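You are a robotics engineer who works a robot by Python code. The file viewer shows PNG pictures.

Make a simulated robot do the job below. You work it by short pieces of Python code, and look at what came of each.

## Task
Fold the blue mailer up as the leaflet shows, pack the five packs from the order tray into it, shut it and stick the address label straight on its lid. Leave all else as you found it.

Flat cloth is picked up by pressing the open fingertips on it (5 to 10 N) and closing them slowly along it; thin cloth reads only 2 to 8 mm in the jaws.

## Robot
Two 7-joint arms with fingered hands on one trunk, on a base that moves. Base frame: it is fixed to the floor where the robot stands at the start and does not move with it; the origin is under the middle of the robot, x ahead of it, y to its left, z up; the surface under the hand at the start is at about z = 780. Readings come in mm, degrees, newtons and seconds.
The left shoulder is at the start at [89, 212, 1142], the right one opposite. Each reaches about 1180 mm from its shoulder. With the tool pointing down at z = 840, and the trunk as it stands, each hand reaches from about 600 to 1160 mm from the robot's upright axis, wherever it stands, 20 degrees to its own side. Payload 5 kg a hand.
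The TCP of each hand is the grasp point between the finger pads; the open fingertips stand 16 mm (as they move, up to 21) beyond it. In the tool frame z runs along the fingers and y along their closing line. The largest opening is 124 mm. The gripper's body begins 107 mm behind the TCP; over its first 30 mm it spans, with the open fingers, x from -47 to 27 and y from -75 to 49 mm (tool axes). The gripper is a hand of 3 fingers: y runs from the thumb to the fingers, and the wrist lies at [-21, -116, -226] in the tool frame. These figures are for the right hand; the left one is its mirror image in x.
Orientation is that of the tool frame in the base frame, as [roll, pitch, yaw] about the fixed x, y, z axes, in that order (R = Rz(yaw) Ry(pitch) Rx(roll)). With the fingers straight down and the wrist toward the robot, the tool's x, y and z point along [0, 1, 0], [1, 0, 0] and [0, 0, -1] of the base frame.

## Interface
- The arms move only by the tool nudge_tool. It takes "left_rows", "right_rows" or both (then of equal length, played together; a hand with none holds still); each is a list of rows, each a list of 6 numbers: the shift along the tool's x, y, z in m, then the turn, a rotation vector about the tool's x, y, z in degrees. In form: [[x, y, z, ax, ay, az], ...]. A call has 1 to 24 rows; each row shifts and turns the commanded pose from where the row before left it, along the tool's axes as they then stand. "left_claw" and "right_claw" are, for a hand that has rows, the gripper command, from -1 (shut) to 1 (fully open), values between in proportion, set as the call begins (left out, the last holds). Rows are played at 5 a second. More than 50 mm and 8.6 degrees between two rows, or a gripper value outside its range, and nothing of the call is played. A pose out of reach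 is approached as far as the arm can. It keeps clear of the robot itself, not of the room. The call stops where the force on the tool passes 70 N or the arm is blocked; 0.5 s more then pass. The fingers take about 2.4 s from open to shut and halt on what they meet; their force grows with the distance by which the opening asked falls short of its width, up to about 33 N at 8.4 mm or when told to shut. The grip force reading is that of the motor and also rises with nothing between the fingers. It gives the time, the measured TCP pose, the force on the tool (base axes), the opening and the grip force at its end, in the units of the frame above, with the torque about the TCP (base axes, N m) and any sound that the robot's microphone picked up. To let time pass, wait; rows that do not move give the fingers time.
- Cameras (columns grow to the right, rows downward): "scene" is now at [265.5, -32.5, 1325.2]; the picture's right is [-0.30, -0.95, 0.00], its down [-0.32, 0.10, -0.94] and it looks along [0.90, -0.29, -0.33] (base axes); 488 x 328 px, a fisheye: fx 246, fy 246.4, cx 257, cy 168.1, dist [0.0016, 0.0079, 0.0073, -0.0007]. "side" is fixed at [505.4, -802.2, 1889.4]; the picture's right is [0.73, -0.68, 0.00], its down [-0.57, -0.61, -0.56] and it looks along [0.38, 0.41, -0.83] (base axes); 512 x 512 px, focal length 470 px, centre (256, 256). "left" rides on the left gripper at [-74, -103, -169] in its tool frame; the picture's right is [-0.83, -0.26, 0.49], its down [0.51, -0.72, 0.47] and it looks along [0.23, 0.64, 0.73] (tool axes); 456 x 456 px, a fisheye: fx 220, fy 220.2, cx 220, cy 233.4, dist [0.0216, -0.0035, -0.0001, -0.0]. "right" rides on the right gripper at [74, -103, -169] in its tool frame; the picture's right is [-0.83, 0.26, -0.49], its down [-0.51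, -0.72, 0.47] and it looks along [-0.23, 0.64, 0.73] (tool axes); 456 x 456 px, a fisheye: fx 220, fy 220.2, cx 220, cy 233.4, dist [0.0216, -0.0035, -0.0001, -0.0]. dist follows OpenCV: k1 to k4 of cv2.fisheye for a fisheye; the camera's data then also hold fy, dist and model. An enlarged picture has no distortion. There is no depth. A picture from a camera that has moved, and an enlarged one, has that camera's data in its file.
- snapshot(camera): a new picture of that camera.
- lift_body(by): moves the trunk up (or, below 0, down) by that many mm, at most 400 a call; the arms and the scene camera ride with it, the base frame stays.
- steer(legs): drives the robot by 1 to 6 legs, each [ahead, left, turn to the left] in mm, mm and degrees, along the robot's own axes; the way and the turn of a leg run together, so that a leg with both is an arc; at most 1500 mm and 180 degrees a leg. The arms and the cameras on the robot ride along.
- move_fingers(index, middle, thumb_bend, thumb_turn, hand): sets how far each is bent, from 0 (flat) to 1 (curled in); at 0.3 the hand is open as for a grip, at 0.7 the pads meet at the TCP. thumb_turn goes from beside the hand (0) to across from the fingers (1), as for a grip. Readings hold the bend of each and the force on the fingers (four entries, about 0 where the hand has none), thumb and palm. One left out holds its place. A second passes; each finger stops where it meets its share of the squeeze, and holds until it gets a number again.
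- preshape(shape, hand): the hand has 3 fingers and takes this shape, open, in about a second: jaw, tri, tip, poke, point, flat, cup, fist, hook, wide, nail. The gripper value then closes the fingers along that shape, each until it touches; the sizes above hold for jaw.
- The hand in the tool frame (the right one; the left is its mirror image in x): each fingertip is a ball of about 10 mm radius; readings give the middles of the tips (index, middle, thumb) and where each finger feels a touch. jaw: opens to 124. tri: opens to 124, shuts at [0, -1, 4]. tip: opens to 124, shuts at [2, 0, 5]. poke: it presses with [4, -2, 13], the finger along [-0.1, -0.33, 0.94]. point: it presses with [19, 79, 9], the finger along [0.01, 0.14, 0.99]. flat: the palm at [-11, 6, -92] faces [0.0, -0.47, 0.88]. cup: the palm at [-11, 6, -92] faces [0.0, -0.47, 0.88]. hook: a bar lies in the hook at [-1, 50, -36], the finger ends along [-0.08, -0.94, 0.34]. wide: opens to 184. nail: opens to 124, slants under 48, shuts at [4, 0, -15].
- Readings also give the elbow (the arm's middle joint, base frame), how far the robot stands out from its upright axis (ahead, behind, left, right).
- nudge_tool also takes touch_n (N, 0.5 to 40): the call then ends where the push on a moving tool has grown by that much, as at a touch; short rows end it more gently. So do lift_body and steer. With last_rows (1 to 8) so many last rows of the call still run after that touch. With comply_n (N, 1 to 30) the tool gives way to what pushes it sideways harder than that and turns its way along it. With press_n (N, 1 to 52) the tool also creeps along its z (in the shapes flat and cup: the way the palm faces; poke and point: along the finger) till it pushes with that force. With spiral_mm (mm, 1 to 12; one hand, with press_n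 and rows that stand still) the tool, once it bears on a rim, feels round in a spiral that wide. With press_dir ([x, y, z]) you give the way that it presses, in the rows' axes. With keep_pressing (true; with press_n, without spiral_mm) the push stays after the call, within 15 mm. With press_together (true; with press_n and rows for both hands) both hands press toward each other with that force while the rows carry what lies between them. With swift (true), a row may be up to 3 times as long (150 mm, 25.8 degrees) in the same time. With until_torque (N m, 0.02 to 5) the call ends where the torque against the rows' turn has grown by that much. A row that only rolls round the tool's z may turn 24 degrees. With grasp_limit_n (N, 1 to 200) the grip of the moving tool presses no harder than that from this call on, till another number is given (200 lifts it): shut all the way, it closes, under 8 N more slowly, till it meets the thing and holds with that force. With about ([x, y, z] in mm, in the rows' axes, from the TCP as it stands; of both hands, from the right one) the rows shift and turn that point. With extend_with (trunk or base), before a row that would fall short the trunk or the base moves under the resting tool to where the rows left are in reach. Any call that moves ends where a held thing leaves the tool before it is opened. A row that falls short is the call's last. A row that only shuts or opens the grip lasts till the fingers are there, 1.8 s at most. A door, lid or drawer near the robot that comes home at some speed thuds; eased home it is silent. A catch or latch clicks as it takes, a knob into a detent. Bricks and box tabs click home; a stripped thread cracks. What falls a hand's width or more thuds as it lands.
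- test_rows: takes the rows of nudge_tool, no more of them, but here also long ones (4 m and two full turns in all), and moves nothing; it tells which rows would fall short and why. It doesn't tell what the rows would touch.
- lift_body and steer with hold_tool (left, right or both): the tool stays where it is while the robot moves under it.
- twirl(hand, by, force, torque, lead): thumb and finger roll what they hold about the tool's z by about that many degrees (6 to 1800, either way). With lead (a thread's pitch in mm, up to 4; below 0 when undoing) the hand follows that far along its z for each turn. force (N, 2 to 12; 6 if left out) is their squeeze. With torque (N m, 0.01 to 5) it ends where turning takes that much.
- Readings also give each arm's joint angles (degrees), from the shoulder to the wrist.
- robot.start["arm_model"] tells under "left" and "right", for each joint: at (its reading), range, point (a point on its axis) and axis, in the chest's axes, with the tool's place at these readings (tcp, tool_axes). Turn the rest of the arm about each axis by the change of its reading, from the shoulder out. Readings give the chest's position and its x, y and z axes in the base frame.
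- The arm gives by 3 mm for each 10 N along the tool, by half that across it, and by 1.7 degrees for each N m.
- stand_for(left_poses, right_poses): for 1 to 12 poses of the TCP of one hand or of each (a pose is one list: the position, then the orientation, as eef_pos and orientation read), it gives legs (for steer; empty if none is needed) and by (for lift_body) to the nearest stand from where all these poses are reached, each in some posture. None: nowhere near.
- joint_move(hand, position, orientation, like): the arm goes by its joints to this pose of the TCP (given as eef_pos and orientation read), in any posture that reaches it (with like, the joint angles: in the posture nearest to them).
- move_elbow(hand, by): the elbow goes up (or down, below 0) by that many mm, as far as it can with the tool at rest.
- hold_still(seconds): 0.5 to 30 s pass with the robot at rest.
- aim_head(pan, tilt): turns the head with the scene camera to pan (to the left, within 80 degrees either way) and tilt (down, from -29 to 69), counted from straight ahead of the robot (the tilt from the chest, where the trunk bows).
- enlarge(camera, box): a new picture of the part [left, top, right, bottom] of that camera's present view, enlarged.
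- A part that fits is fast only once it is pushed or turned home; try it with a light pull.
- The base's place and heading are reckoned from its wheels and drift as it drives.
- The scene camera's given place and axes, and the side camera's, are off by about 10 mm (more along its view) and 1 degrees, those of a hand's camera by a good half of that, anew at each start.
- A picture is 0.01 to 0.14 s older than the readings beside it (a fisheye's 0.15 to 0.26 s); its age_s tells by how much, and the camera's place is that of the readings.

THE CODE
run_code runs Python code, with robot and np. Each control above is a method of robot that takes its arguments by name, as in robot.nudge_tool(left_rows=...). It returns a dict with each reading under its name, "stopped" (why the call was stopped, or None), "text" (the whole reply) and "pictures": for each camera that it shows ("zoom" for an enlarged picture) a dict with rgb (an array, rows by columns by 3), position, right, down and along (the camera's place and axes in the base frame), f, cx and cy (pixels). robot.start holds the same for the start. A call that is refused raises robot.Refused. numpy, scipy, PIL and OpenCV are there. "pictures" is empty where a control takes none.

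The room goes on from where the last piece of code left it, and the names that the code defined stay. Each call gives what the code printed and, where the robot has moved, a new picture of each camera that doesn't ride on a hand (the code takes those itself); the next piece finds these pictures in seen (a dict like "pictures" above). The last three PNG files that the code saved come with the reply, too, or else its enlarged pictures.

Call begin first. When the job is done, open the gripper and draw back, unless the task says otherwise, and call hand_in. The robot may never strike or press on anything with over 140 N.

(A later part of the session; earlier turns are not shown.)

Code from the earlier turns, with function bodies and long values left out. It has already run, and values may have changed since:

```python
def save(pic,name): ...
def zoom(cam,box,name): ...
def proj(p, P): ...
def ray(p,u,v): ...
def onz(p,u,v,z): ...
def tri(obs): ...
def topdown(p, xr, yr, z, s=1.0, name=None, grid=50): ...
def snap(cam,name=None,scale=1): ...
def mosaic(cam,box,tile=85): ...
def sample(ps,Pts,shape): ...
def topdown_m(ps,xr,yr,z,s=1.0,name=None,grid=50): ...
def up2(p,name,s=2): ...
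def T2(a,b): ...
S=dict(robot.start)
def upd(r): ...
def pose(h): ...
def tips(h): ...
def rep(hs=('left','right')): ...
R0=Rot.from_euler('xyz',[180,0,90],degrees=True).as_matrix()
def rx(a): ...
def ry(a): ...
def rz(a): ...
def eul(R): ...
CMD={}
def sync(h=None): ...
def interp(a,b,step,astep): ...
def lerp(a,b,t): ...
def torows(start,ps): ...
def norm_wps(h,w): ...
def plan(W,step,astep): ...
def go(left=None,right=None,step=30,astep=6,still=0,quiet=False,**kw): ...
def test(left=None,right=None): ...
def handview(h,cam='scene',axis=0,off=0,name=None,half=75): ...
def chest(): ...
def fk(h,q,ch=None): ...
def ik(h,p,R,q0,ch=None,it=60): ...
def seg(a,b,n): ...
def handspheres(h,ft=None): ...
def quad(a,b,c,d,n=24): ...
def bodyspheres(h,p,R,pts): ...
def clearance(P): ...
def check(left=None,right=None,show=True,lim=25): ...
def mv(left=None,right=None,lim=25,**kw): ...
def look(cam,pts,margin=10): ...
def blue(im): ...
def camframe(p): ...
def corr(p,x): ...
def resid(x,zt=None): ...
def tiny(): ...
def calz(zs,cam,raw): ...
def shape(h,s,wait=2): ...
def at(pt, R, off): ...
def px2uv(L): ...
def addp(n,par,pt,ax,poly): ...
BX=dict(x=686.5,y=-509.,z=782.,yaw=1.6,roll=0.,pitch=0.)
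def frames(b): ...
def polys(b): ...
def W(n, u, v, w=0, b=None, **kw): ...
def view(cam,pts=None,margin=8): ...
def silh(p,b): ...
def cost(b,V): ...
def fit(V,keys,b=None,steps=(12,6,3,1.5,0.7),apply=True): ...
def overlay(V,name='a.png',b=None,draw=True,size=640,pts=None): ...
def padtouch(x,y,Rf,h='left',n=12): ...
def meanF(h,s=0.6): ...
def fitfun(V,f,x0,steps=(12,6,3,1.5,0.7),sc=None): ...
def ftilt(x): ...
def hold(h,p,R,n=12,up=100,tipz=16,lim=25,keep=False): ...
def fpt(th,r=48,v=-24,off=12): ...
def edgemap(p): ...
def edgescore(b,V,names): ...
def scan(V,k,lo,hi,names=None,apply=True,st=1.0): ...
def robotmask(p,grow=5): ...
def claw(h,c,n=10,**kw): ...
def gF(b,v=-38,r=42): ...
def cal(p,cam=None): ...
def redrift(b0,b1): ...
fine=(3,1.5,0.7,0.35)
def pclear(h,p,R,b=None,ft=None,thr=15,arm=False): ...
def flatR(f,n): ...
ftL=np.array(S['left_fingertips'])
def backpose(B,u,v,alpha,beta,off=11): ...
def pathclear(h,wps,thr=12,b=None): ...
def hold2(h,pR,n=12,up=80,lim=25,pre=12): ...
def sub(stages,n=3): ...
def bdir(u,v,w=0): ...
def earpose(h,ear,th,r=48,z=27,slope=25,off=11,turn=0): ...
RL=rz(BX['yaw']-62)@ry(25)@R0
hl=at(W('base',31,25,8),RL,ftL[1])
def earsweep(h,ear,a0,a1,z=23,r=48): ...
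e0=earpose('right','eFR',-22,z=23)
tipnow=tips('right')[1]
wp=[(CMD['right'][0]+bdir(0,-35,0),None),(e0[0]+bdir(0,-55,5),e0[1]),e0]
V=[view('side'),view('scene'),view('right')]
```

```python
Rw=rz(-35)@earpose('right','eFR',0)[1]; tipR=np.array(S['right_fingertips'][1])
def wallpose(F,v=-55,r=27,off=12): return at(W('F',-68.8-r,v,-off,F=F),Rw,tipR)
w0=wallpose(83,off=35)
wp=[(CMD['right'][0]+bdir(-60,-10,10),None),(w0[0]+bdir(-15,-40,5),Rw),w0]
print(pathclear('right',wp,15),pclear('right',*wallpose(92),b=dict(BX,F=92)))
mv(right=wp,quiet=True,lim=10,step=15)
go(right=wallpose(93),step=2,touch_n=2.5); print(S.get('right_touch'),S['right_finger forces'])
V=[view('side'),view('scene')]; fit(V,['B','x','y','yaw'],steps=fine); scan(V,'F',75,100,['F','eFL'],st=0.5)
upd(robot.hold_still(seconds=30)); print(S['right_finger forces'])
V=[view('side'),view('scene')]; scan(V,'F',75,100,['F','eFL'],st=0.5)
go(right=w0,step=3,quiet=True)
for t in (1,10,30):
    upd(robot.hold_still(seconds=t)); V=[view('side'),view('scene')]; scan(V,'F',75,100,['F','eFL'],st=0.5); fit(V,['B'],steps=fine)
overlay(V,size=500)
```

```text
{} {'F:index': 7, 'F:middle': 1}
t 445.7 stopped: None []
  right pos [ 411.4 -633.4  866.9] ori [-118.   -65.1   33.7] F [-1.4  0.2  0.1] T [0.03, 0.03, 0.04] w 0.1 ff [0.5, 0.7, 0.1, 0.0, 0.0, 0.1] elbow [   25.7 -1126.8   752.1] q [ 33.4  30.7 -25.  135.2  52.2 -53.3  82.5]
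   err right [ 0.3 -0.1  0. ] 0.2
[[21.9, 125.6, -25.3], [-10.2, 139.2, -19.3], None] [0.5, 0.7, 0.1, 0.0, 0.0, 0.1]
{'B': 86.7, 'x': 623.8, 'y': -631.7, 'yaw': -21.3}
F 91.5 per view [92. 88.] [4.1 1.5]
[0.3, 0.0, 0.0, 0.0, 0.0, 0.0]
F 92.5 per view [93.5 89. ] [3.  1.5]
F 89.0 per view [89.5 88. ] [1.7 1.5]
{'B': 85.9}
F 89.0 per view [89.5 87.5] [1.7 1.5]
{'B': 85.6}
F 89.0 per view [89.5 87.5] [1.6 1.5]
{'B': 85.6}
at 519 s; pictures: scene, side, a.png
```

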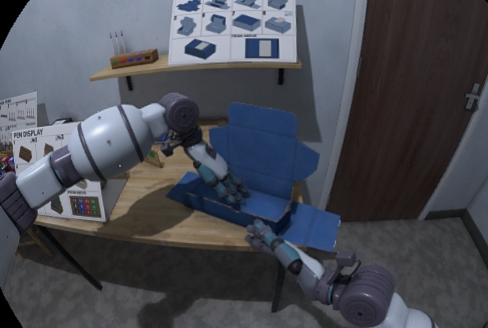

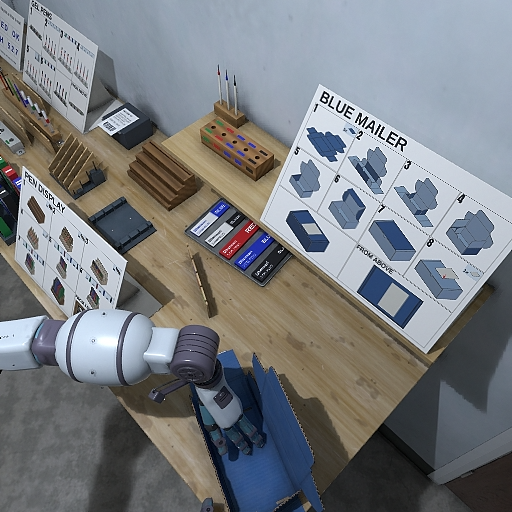

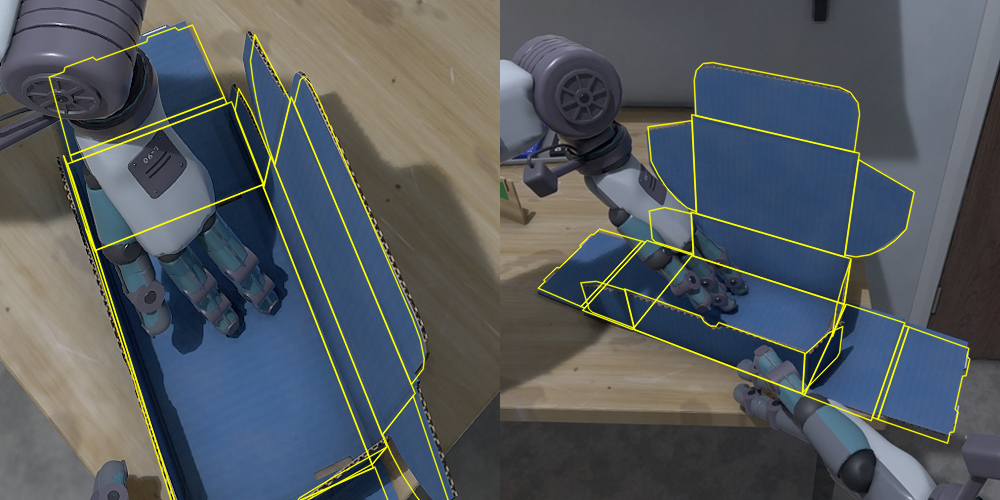

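```python
def fitpose(V,extra=()):
    for i in range(2): fit(V,['x','y','yaw']+list(extra),steps=(3,1.5,0.7,0.35))
def fitall(V,keys,names,steps=(2,1,0.5)):
    # edge-based joint fit
    b=dict(BX); c=edgescore(b,V,names); rng=np.random.default_rng(1)
    sc=np.array([0.3 if k in('yaw','roll','pitch','B') else 1 for k in keys])
    for s in steps:
        for it in range(10):
            imp=False
            for d in list(np.eye(len(keys)))+[rng.normal(size=len(keys))*0.6 for _ in range(len(keys))]:
                for sg in(1,-1):
                    n=dict(b); 
                    for k,x in zip(keys,sg*s*d*sc): n[k]+=x
                    cn=edgescore(n,V,names)
                    if cn>c+1e-5: b,c,imp=n,cn,True; break
            if not imp: break
    BX.update(b); print({k:round(float(b[k]),1) for k in keys})
V=[view('side'),view('scene'),view('right')]
x,b=fitfun(V,lambda x:dict(BX,x=x[0],y=x[1],yaw=x[2],B=x[3],F=x[4]),[BX['x'],BX['y'],BX['yaw'],86,85],steps=(4,2,1,0.5),sc=[1,1,.3,.4,1]); print(x); BX.update(b)
scan(V,'F',75,100,['F','eFL'],st=0.5); overlay(V,size=560)
```

```text
[ 625.8 -630.6  -19.7   86.    89.6]
F 86.5 per view [86.5 87.  83.5] [2.8 1.6 1.2]
at 519 s; pictures: a.png
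```

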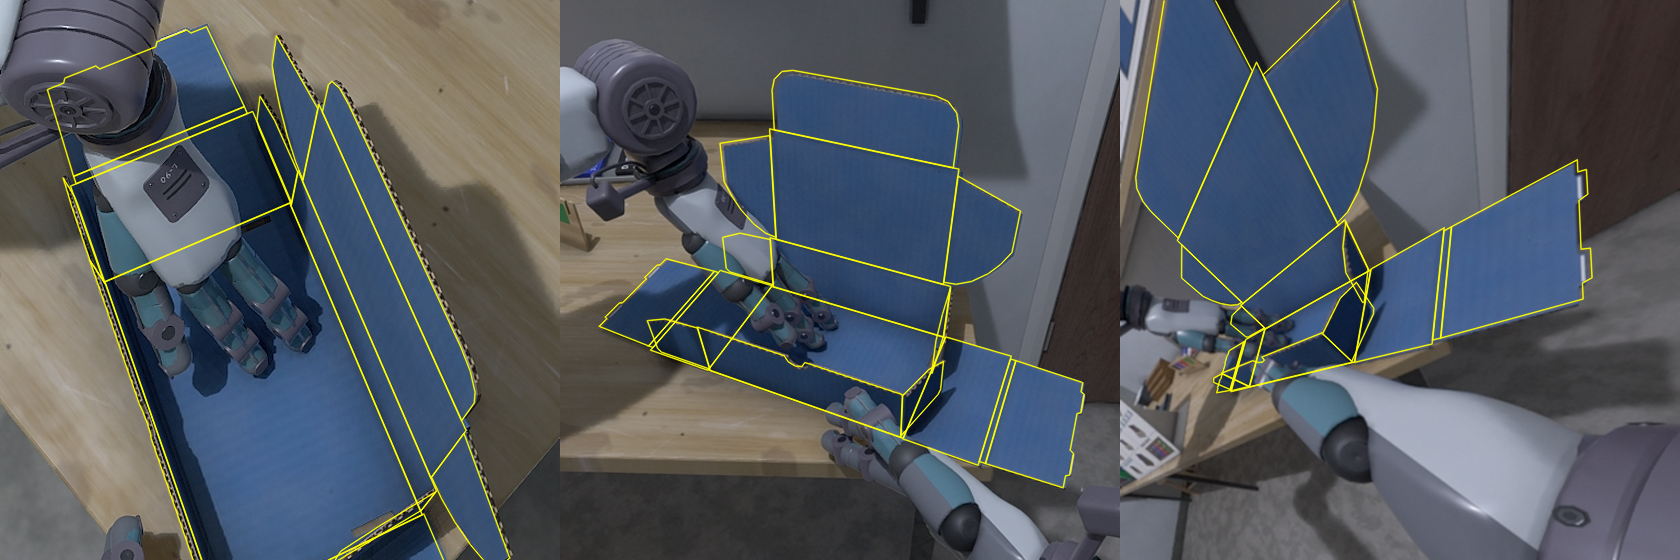

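```python
e0=earpose('right','eFR',50,z=23)
wp=[(CMD['right'][0]+bdir(-25,-130,12),None),(e0[0]+bdir(-10,-50,8),e0[1]),e0]
print(pathclear('right',wp,15)); mv(right=wp,quiet=True,lim=10,step=15)
earsweep('right','eFR',50,130)
BX['eFR']=130
V=[view('side'),view('scene'),view('right')]; fit(V,['B','x','y','yaw'],steps=fine); scan(V[:2],'eFR',100,150)
go(right=(CMD['right'][0]+bdir(0,-120,10),None),step=8,quiet=True); upd(robot.hold_still(seconds=1))
BX['eFR']=85
V=[view('side'),view('scene'),view('right')]; fitpose(V,['B']); scan(V,'F',75,100,['F','eFL']); scan(V[1:2],'eFR',50,110); scan(V,'eBR',50,110)
zz=view('scene',[W('base',u,-105,z) for u in(-75,75) for z in (0,75)],margin=12)
overlay([zz,V[0],V[2]],size=560); overlay([zz],size=560,draw=False,name='b.png')
```

```text
{'eFR:index': 13, 'sR:middle': 14}
check: right hand would fall short: row 1 (row 1: joint 4 at its end (1 is at the shoulder); short by 23.0 mm and 0.0 degrees; another posture of the arm reaches the last pose; with extend_with the robot looks for a place from which the rows are in reach)
right fingertips at the last pose, as now bent (base frame): [[546.0, -752.0, 842.0], [540.0, -752.0, 809.0], [535.0, -787.0, 898.0]] {} 
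Traceback (most recent call last):
  File "code53", line 4, in <module>
    print(pathclear('right',wp,15)); mv(right=wp,quiet=True,lim=10,step=15)
                                     ~~^^^^^^^^^^^^^^^^^^^^^^^^^^^^^^^^^^^^
  File "code16", line 58, in mv
    if not check(left,right,show=False,lim=lim): raise RuntimeError('check failed')
                                                 ^^^^^^^^^^^^^^^^^^^^^^^^^^^^^^^^^^
RuntimeError: check failed
at 519 s; pictures: scene, side
```

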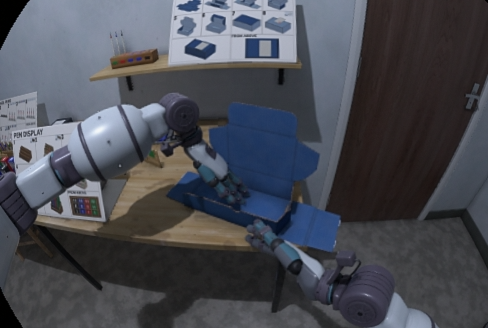

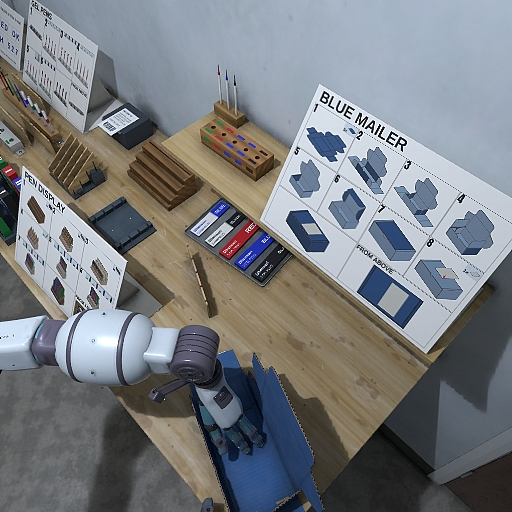

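```python
tp=tips('right')[1]
wp=[at(tp+bdir(-8,-50,6),rz(-18)@e0[1],tipR),at(tp+bdir(-5,-115,12),rz(-5)@e0[1],tipR),(e0[0]+bdir(-10,-35,8),e0[1]),e0]
print(pathclear('right',wp,15)); mv(right=wp,quiet=True,lim=10,step=15)
earsweep('right','eFR',50,130)
BX['eFR']=130
V=[view('side'),view('scene'),view('right')]; fit(V,['B','x','y','yaw'],steps=fine); scan(V[:2],'eFR',100,150)
go(right=(CMD['right'][0]+bdir(0,-120,10),None),step=8,quiet=True); upd(robot.hold_still(seconds=1))
BX['eFR']=85
V=[view('side'),view('scene'),view('right')]; fitpose(V,['B']); scan(V,'F',75,100,['F','eFL']); scan(V[1:2],'eFR',50,110); scan(V,'eBR',50,110)
zz=view('scene',[W('base',u,-105,z) for u in(-75,75) for z in (0,75)],margin=12)
overlay([zz,V[0],V[2]],size=560); overlay([zz],size=560,draw=False,name='b.png')
```

```text
{'eFR:index': 13, 'sR:middle': 14}
eFR 130 None [ 0.1 -0.9 -0.4] [0.1, 0.7, 0.1, 0.0, 0.0, 0.0] [None, [-12.2, 135.0, -16.4], None]
{'B': np.float64(80.4), 'x': np.float64(626.2), 'y': np.float64(-630.7), 'yaw': np.float64(-19.7)}
eFR 138.0 per view [138. 100.] [1.8 1.2]
{'x': np.float64(626.2), 'y': np.float64(-632.2), 'yaw': np.float64(-19.7), 'B': np.float64(80.4)}
{'x': np.float64(626.2), 'y': np.float64(-632.2), 'yaw': np.float64(-19.7), 'B': np.float64(80.4)}
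F 82.0 per view [82. 82. 79.] [2.8 1.6 1.3]
eFR 84.0 per view [84.] [1.7]
eBR 83.0 per view [84. 79. 83.] [2.5 1.7 1.1]
at 533 s; pictures: scene, side, a.png, b.png
```

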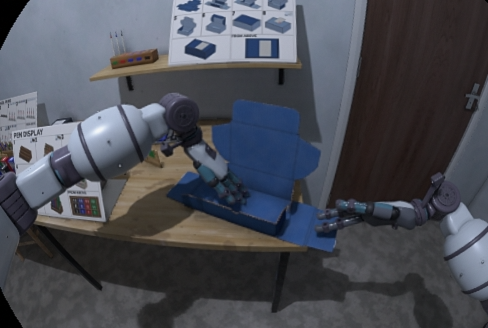

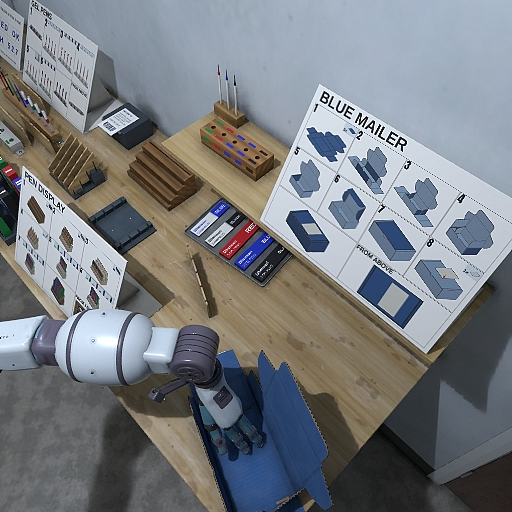

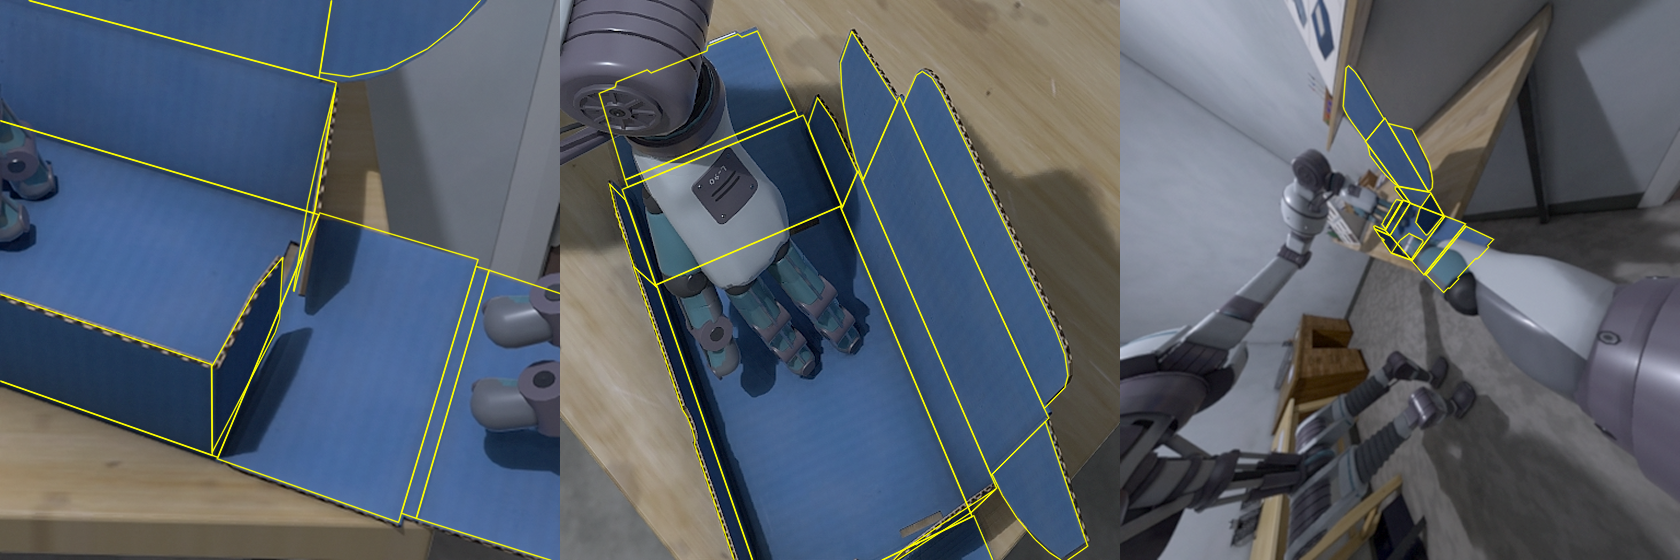

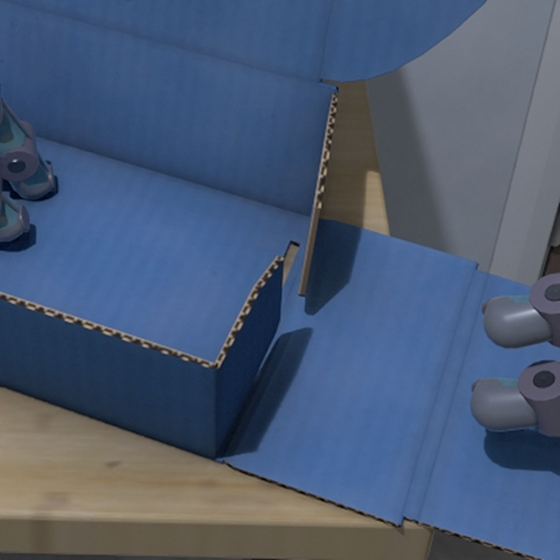

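```python
for k in BX: BX[k]=float(BX[k])
def sidepose(h,sd,th,d=112,u=14,slope=0,off=12):
    s=1 if sd=='L' else -1
    pt=W('s'+sd,u,s*(106.5+d),-off,**{'s'+sd:th})
    f=bdir(0,-s,0)*np.cos(np.radians(slope))+np.array([0,0,-1])*np.sin(np.radians(slope))
    return at(pt,flatR(f,[0,0,-1]),S[h+'_fingertips'][1])
s0=sidepose('right','R',-9)
wp=[(CMD['right'][0]+bdir(0,-80,10),None),at(W('base',14,-300,20),s0[1],tipR),at(W('base',14,-295,-30),s0[1],tipR),s0]
print(pathclear('right',wp,15))
arc=[sidepose('right','R',t,slope=max(0,t)*0.2) for t in np.linspace(-9,88,12)[1:]]
check(right=wp+arc)
mv(right=wp,quiet=True,lim=10,step=20)
r=mv(right=arc[:5],step=6,touch_n=6,lim=10); print(S['right_finger forces'],S.get('right_touch'))
BX.update(sR=33,pR=2,iR=2)
V=[view('side'),view('scene'),view('right')]; fit(V,['sR',('pR','iR'),'B','x','y','yaw'],steps=fine)
zz=view('scene',[W('base',u,v,z) for u in(-75,75) for z in (0,75) for v in(-80,-220)],margin=8)
overlay([zz,V[0],V[2]],size=560)
```

```text
{'iR:index': 8, 'iR:middle': 10}
check: every row is in reach {} {'right': (array([ 58.,  43., -19., 115.,  81., -78., -32.]), 0, array([  165., -1215.,   862.]))}
t 544.5 stopped: None []
  right pos [ 520.1 -930.3  773.8] ori [158.9   0.2 160.4] F [-0.3 -1.2 -1.2] T [-0.05, 0.07, -0.03] w 119.0 ff [0.0, 0.9, 0.1, 0.0, 0.0, 0.0] elbow [   62.  -1211.4   814.6] q [ 39.4  41.4  -4.2 110.3  90.5 -72.8 -52.8]
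   err right [1.3 0.6 0.7] 0.2
[0.0, 0.9, 0.1, 0.0, 0.0, 0.0] [None, [-15.2, 142.7, -33.3], None]
{'sR': 33.8, 'pR': 6.5, 'iR': 6.5, 'B': 80.4, 'x': 626.6, 'y': -631.9, 'yaw': -19.7}
at 544 s; pictures: scene, side, a.png
```

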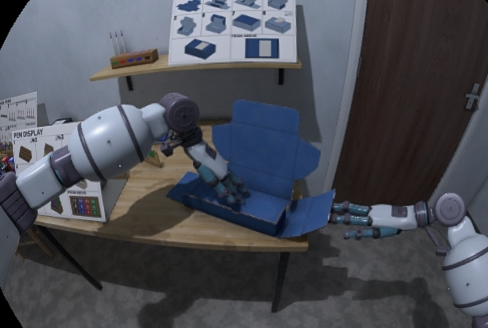

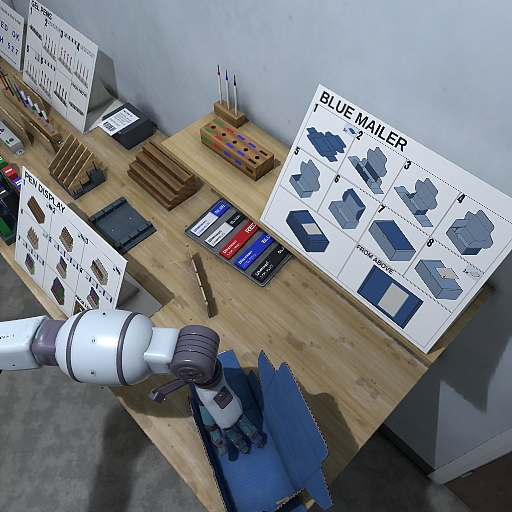

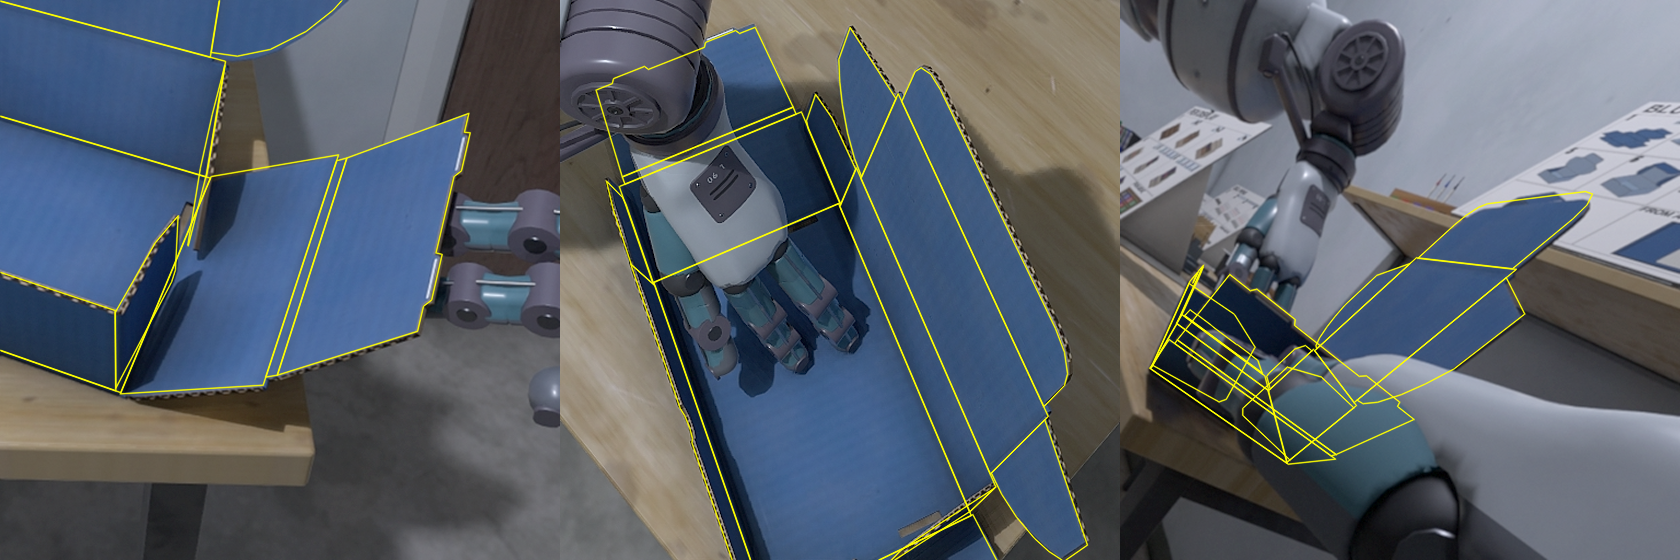

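```python
r=mv(right=arc[5:]+[sidepose('right','R',94,slope=20)],step=6,touch_n=6,lim=10); print(S['right_finger forces'],S.get('right_touch'))
BX.update(sR=88,pR=12,iR=12,eFR=90,eBR=90)
V=[view('side'),view('scene'),view('right')]; fit(V,['sR',('pR','iR'),'B','x','y','yaw'],steps=(6,)+fine)
zz=view('scene',[W('base',u,v,z) for u in(-75,75) for z in (0,145) for v in(-60,-150)],margin=8)
overlay([zz,V[0],V[2]],size=560); overlay([zz,view('left',[W('base',u,v,z) for u in(-75,75) for z in (0,145) for v in(-60,-150)])],size=560,draw=False,name='b.png')
```

```text
t 550.0 stopped: None []
  right pos [ 546.5 -855.6  845.2] ori [171.6  -0.1 160.1] F [-0.4 -1.   0. ] T [0.1, -0.01, 0.0] w 119.0 ff [0.0, 0.9, 0.0, 0.0, 0.0, 0.0] elbow [  176.5 -1195.8   849.2] q [ 57.9  40.  -18.6 114.9  77.8 -81.5 -31.1]
   err right [ 1.3  2.1 -0.2] 0.4
[0.0, 0.9, 0.0, 0.0, 0.0, 0.0] [None, [-9.9, 142.5, -23.8], None]
{'sR': 100.9, 'pR': 12, 'iR': 12, 'B': 80.4, 'x': 626.2, 'y': -632.9, 'yaw': -19.7}
at 550 s; pictures: scene, side, a.png, b.png
```

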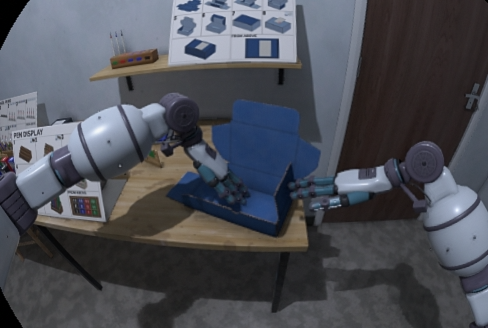

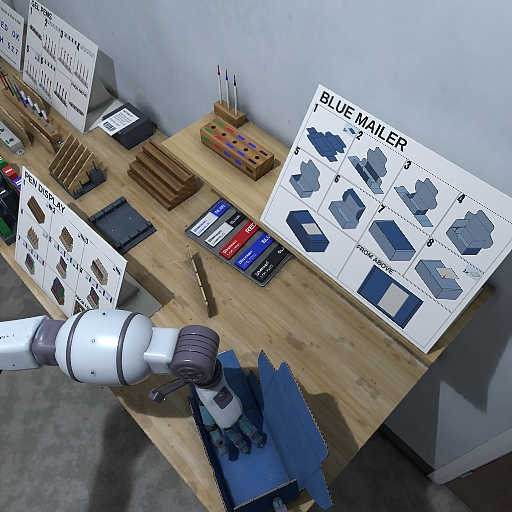

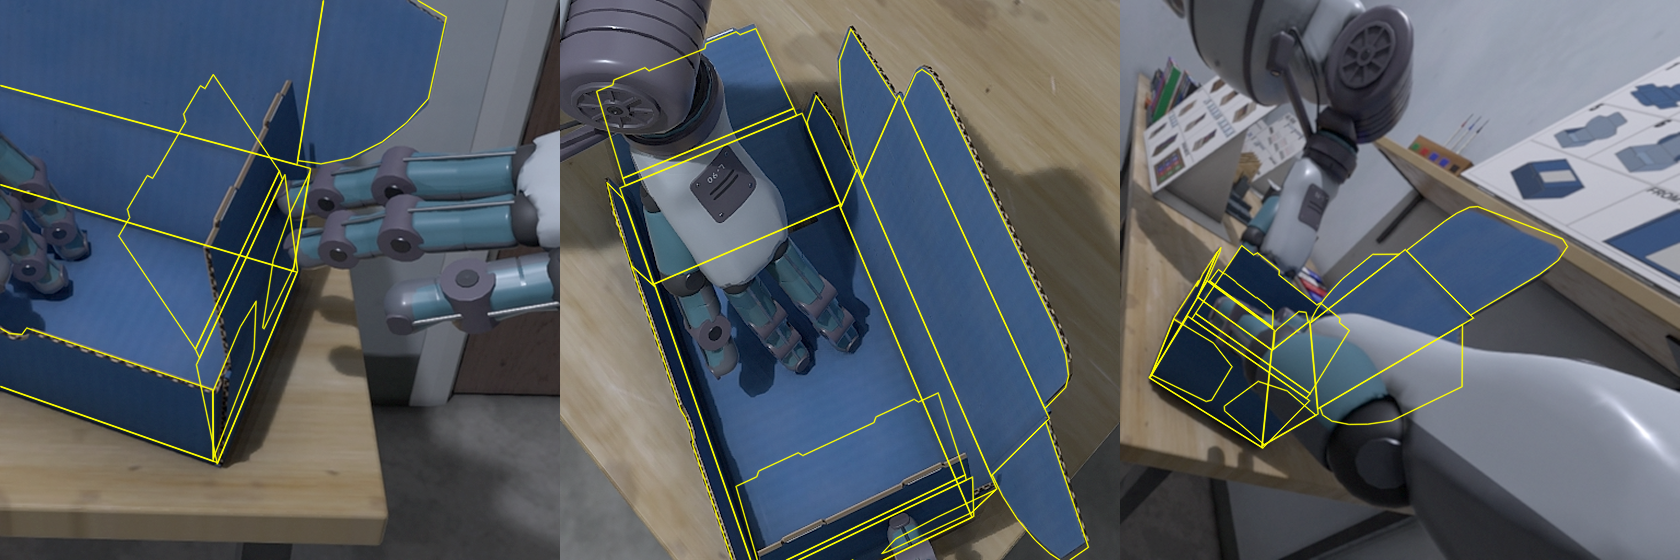

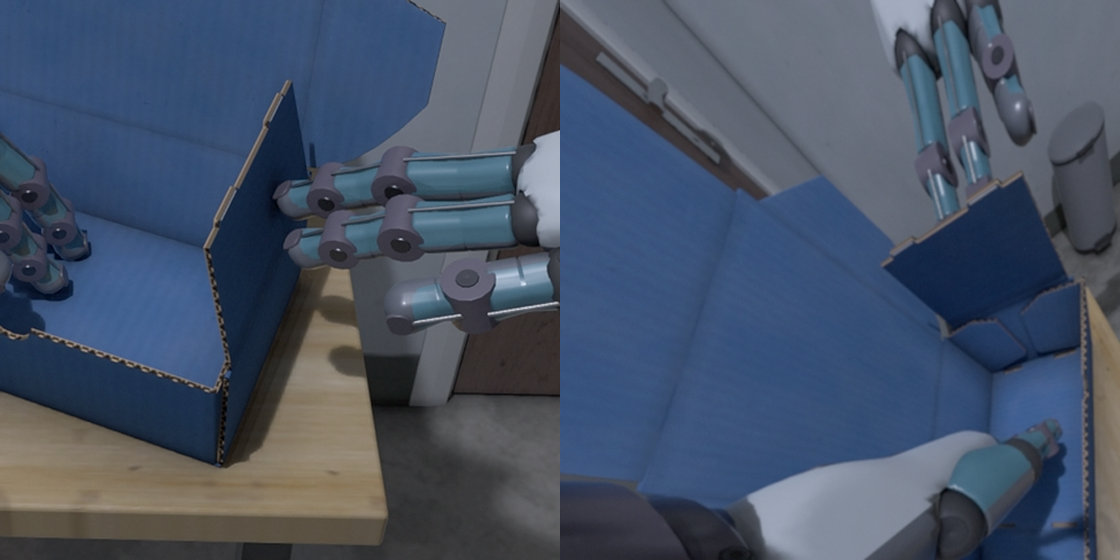

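```python
BX.update(sR=88,pR=7,iR=7)
go(right=[sidepose('right','R',70,slope=20,off=18),(sidepose('right','R',55,slope=20,off=60)[0]+[0,0,30],None)],step=8,quiet=True)
RJ=rz(BX['yaw']+90)@R0
mv(right=[(CMD['right'][0]+bdir(0,-30,70),None),(W('base',6,-290,150),RJ)],quiet=True,step=20)
shape('right','jaw',2); claw('right',-0.04,8)
BX.update(sR=58,pR=2,iR=2,eFR=84,eBR=83)
V=[view('side'),view('scene'),view('right'),view('left')]; fit(V[:3],['sR',('pR','iR'),'B','x','y','yaw'],steps=(6,)+fine); overlay(V,size=440)
def rollpose(h,sd,phi,d=50,u=4,off=11,zmin=23):
    s=1 if sd=='L' else -1
    kw={'s'+sd:min(phi,90),'p'+sd:max(0,phi-90)/2,'i'+sd:max(0,phi-90)/2}
    pt=W('i'+sd,u,s*(183.7+d),-off,**kw); pt[2]=max(pt[2],782+zmin)
    R=rz(BX['yaw']-s*90)@R0; ft=np.array(S[h+'_fingertips'])
    return at(pt,R,ft[:2].mean(0)),kw
for phi in (50,70,90,120,150,180,200,225):
    (p,R),kw=rollpose('right','R',phi); print(phi,((p-[BX['x'],BX['y'],782])@rz(BX['yaw'])),pclear('right',p,R,b=dict(BX,**kw),thr=10))
check(right=[rollpose('right','R',phi)[0] for phi in (45,70,90,120,150,180,200,225)])
```

```text
right jaw [[8.2, 70.3, 3.8], [-16.6, 71.6, 5.2], [0.3, -73.1, 1.3]]
right claw -0.04 w 59.9 grip 0.0 [[8.0, 39.7, 4.8], [-15.0, 39.1, 4.8], [-0.6, -40.4, 3.3]] [0.0, 0.0, 0.1, 0.0, 0.0, 0.0] None
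{'sR': 54.3, 'pR': 2, 'iR': 2, 'B': 80.4, 'x': 626.2, 'y': -632.9, 'yaw': -19.7}
50 [   0.5 -236.1   95.2] {'iR:index': -9, 'iR:middle': -9}
70 [   0.5 -199.7  120.6] {'iR:index': -6, 'iR:middle': -6}
90 [   0.5 -156.9  132. ] {'iR:index': -1, 'iR:middle': 0}
120 [   0.5 -129.   130.6] {'iR:index': 0, 'iR:middle': 0}
150 [   0.5 -105.2  115.8] {'iR:index': 0, 'iR:middle': 0}
180 [  0.5 -91.9  91.3] {'iR:index': 0, 'iR:middle': 0}
200 [  0.5 -90.5  72.8] {'iR:index': 0, 'iR:middle': 0}
225 [  0.5 -97.5  50.9] {'iR:index': 0, 'iR:middle': 0}
check: every row is in reach {('both', 'hands'): (67, 'index', 'index')} {'right': (array([ 71.,  27., -34., 107.,  64., -87., -22.]), 0, array([  279., -1097.,   851.]))}
at 562 s; pictures: scene, side, a.png
```

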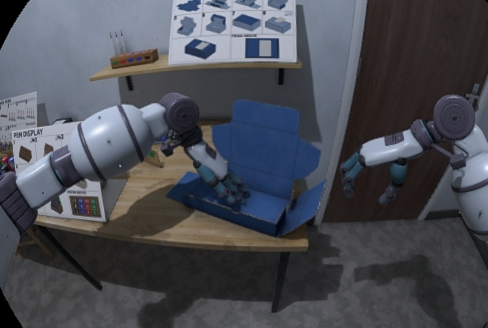

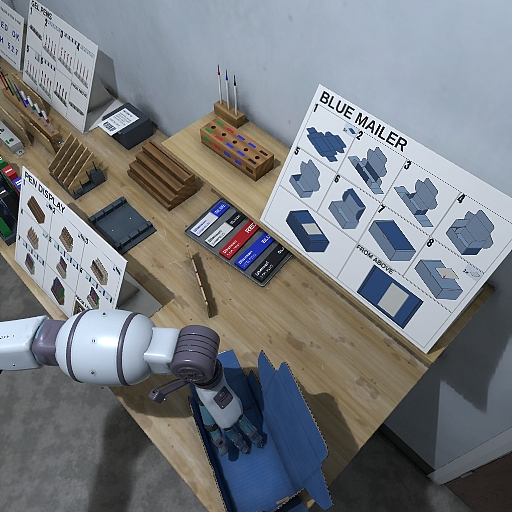

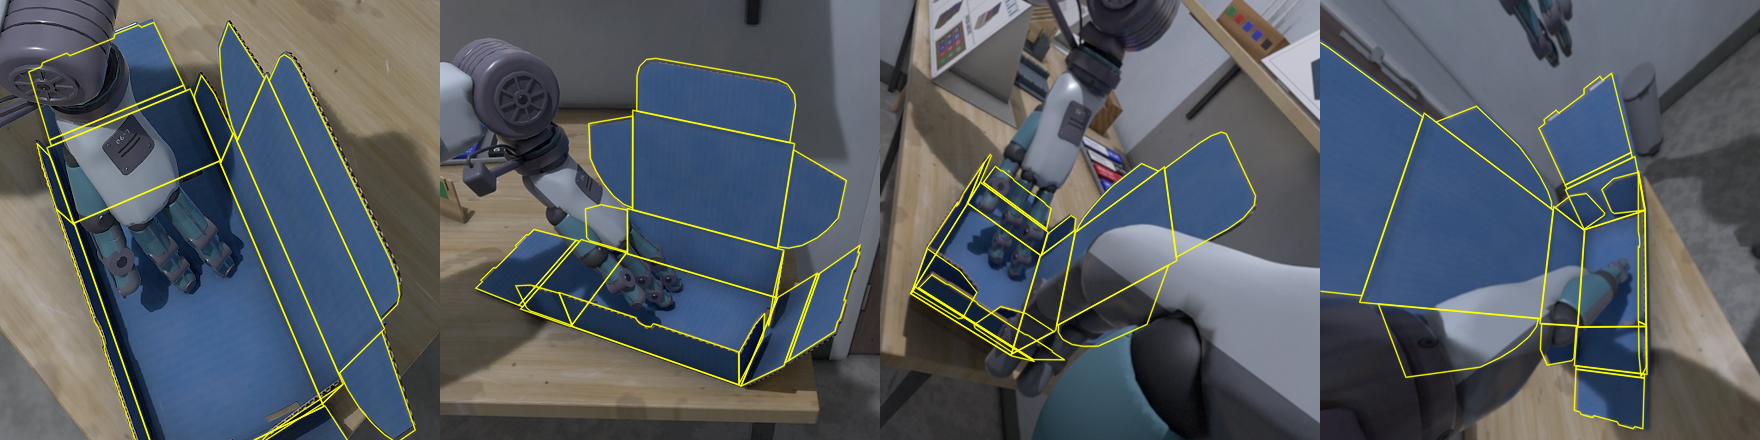

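```python
st=rollpose('right','R',50,off=32)[0]
print(pathclear('right',[st],15))
mv(right=[st],quiet=True,step=15,lim=10)
r=mv(right=[rollpose('right','R',phi,off=(18 if phi<85 else 12))[0] for phi in (60,70,80,90,105,120,135,150,165,180)],step=5,touch_n=8,lim=10); print(S['right_finger forces'],S.get('right_touch'))
BX.update(sR=90,pR=45,iR=45,eFR=90,eBR=90)
def rawviews(name,pts,cams=('scene','left','right'),draw=False,size=560):
    Z=[view(c,pts,margin=6) for c in cams]; overlay(Z,size=size,draw=draw,name=name); return Z
RP=lambda s:[W('base',u,s*v,z) for u in(-80,80) for z in (0,110) for v in(20,130)]
Z=rawviews('a.png',RP(-1),draw=True); overlay(Z,size=560,draw=False,name='b.png')
```

```text
{'iR:index': 12, 'iR:middle': 12}
t 573.6 stopped: None []
  right pos [ 595.5 -718.9  876.1] ori [179.7  -0.2 160.1] F [-0.2 -0.7  1.3] T [0.04, 0.0, 0.0] w 59.3 ff [1.7, 0.0, 0.0, 0.0, 0.0, 0.0] elbow [  302.1 -1104.7   878.6] q [ 75.6  27.4 -35.6 107.7  66.6 -87.9 -18.1]
   err right [-0.3  1.3  1.9] 0.4
[1.7, 0.0, 0.0, 0.0, 0.0, 0.0] [[14.3, 42.3, 17.4], None, None]
at 574 s; pictures: scene, side, a.png, b.png
```

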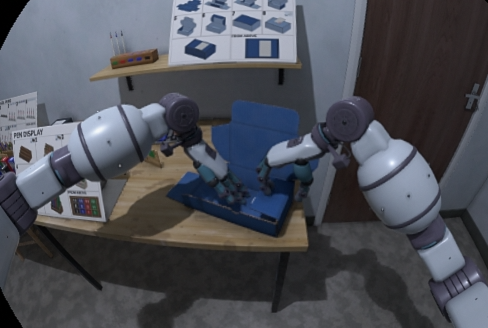

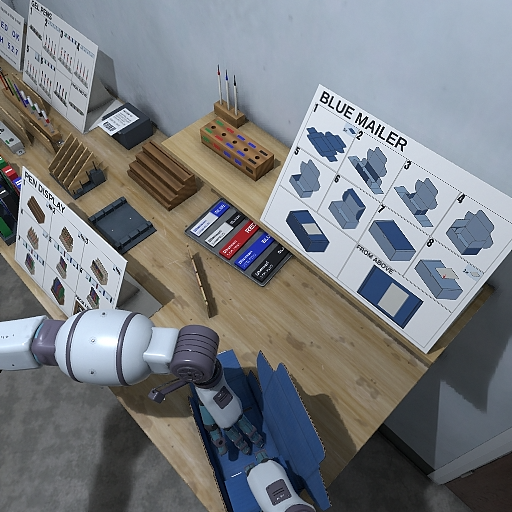

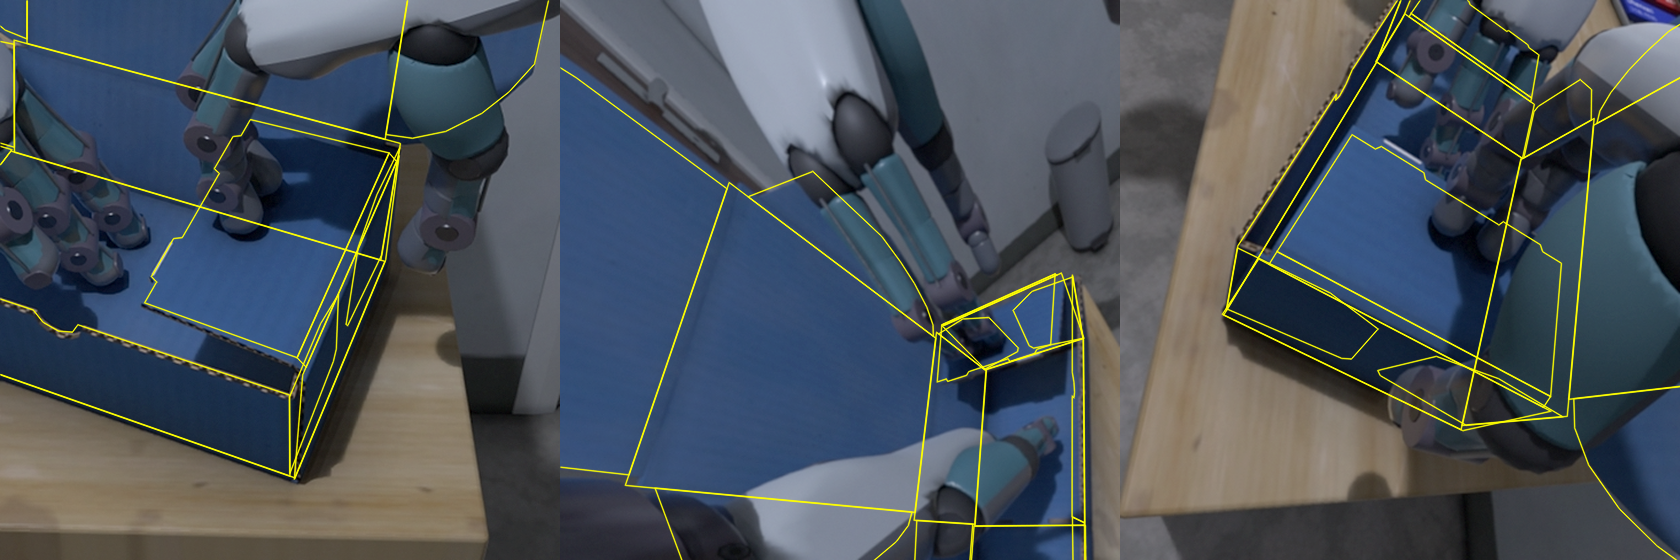

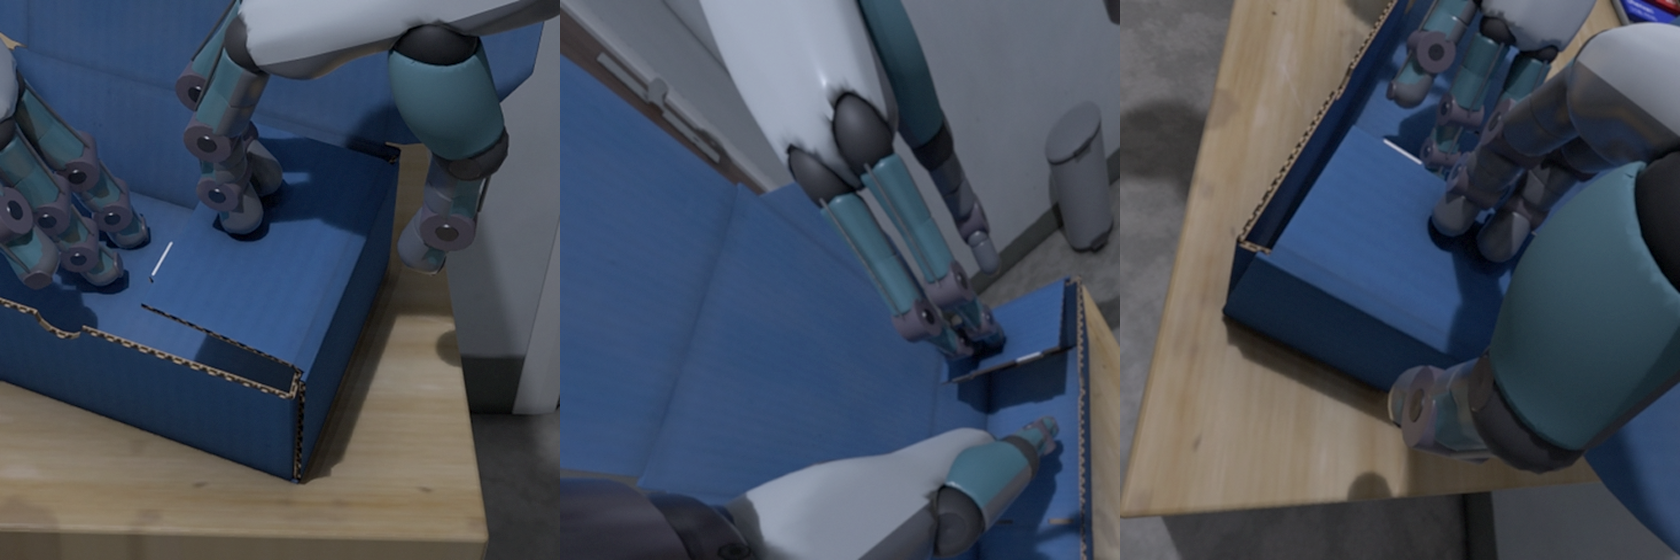

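```python
def boxc(P): return (np.array(P)-[BX['x'],BX['y'],782])@rz(BX['yaw'])
def tipto(h,sd,s_,z,u=4):
    s=1 if sd=='L' else -1; ft=np.array(S[h+'_fingertips'])
    return at(W('base',u,s*s_,z),rz(BX['yaw']-s*90)@R0,ft[:2].mean(0))
def innerpt(psi,d=50,off=11):
    a=np.radians(psi); return 101-d*np.cos(a)-off*np.sin(a), 72-d*np.sin(a)+off*np.cos(a)
r=mv(right=[tipto('right','R',*innerpt(p)) for p in (10,20,30,40,47)],step=4,touch_n=10,lim=10); print(S['right_finger forces'],S.get('right_touch')); print(boxc(tips('right')))
BX.update(sR=90,pR=90,iR=47)
Z=rawviews('a.png',RP(-1))
```

```text
t 577.1 stopped: None []
  right pos [ 594.5 -724.8  832.6] ori [179.6   0.1 160.3] F [1.7 0.8 2.9] T [0.08, -0.07, -0.01] w 59.7 ff [0.4, 2.3, 0.0, 0.0, 0.0, 0.0] elbow [  283.4 -1108.1   861.4] q [ 72.2  28.3 -36.3 107.   65.  -84.6 -20.7]
   err right [0.5 0.3 1.9] 0.4
[0.4, 2.3, 0.0, 0.0, 0.0, 0.0] [[8.0, 33.4, 11.4], [-19.5, 36.0, 15.6], None]
[[  -6.5  -57.7   45.9]
 [  17.   -56.8   46.5]
 [   1.6 -137.6   47. ]]
at 577 s; pictures: scene, side, a.png
```

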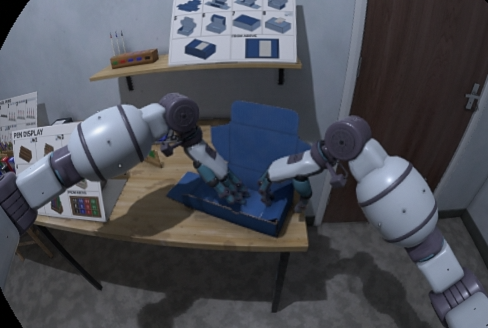

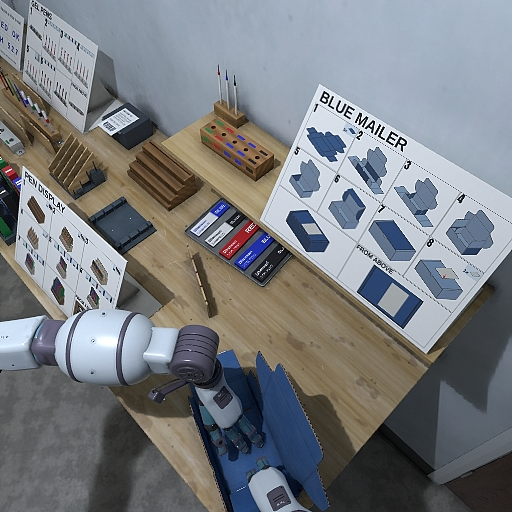

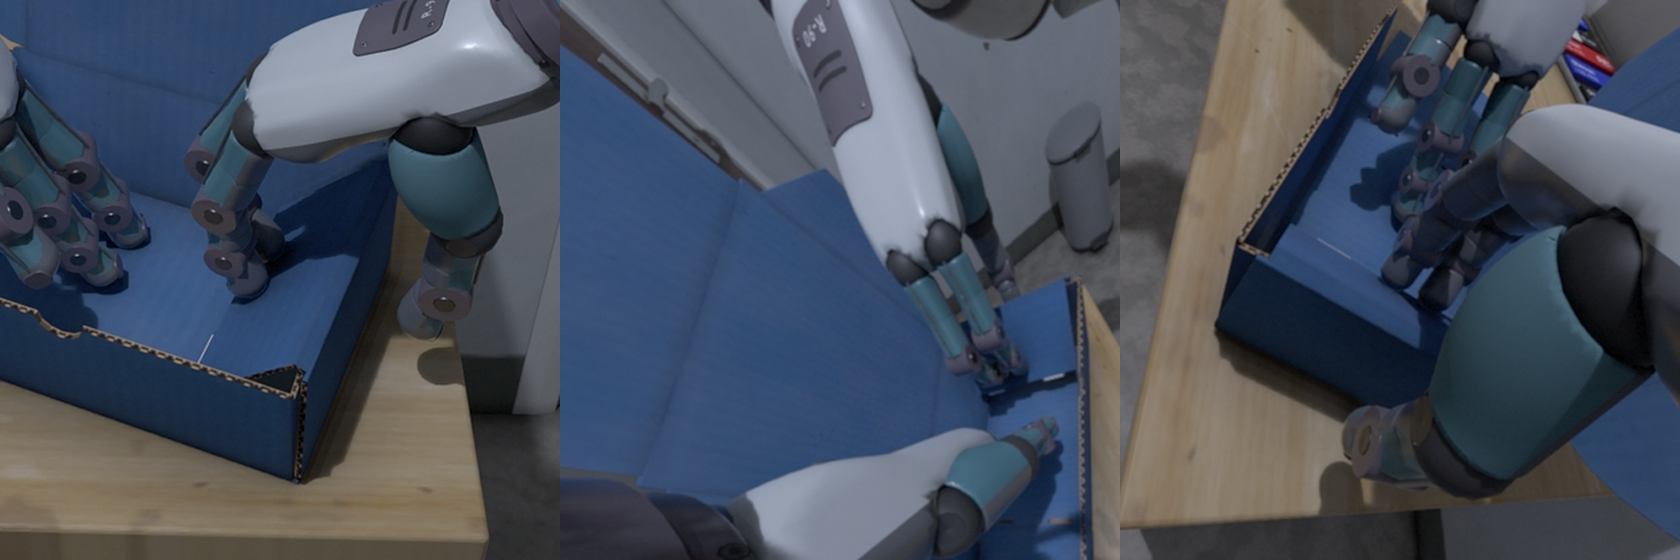

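```python
def jawstep(h,sd,w,s_tip,z,u=4,n=4,**kw):
    s=1 if sd=='L' else -1; R=rz(BX['yaw']-s*90)@R0
    p=at(W('base',u,s*s_tip,z),R,[-3.5*(1 if h=='right' else -1),max(w,0)/2+10,4.8])
    d=np.linalg.norm(p[0]-CMD[h][0])
    r=go(**{h:p},step=max(d/n,0.5),still=3,quiet=True,**{h+'_claw':float(np.clip(-1+2*w/124,-1,1))},**kw)
    print('w',w,S[h+'_width'],r['stopped'],'ff',S[h+'_finger forces'],'F',S[h+'_contact_force'],boxc(tips(h)).tolist().__repr__()[:0],boxc(tips(h)).round(0).tolist(),[l for l in r['text'].split('\n') if any(x in l for x in('click','sound','heard','microphone','thud','crack'))])
jawstep('right','R',42,59,41,grasp_limit_n=200)
jawstep('right','R',31,68,31)
jawstep('right','R',20,78,26)
Z=rawviews('a.png',RP(-1))
```

```text
w 42 45.7 None ff [1.1, 0.4, 0.0, 0.0, 1.7, 0.0] F [-0.8, 0.5, 0.3]  [[-7.0, -55.0, 41.0], [17.0, -54.0, 41.0], [1.0, -117.0, 44.0]] []
w 31 32.2 None ff [4.2, 0.7, 0.0, 0.0, 11.9, 0.0] F [-3.7, -5.4, 6.2]  [[-8.0, -69.0, 36.0], [17.0, -68.0, 37.0], [1.0, -114.0, 38.0]] []
w 20 27.2 None ff [12.4, 4.5, 0.0, 0.0, 23.3, 0.0] F [-0.8, -5.0, 10.1]  [[-7.0, -76.0, 33.0], [16.0, -76.0, 35.0], [1.0, -115.0, 35.0]] []
at 583 s; pictures: scene, side, a.png
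```

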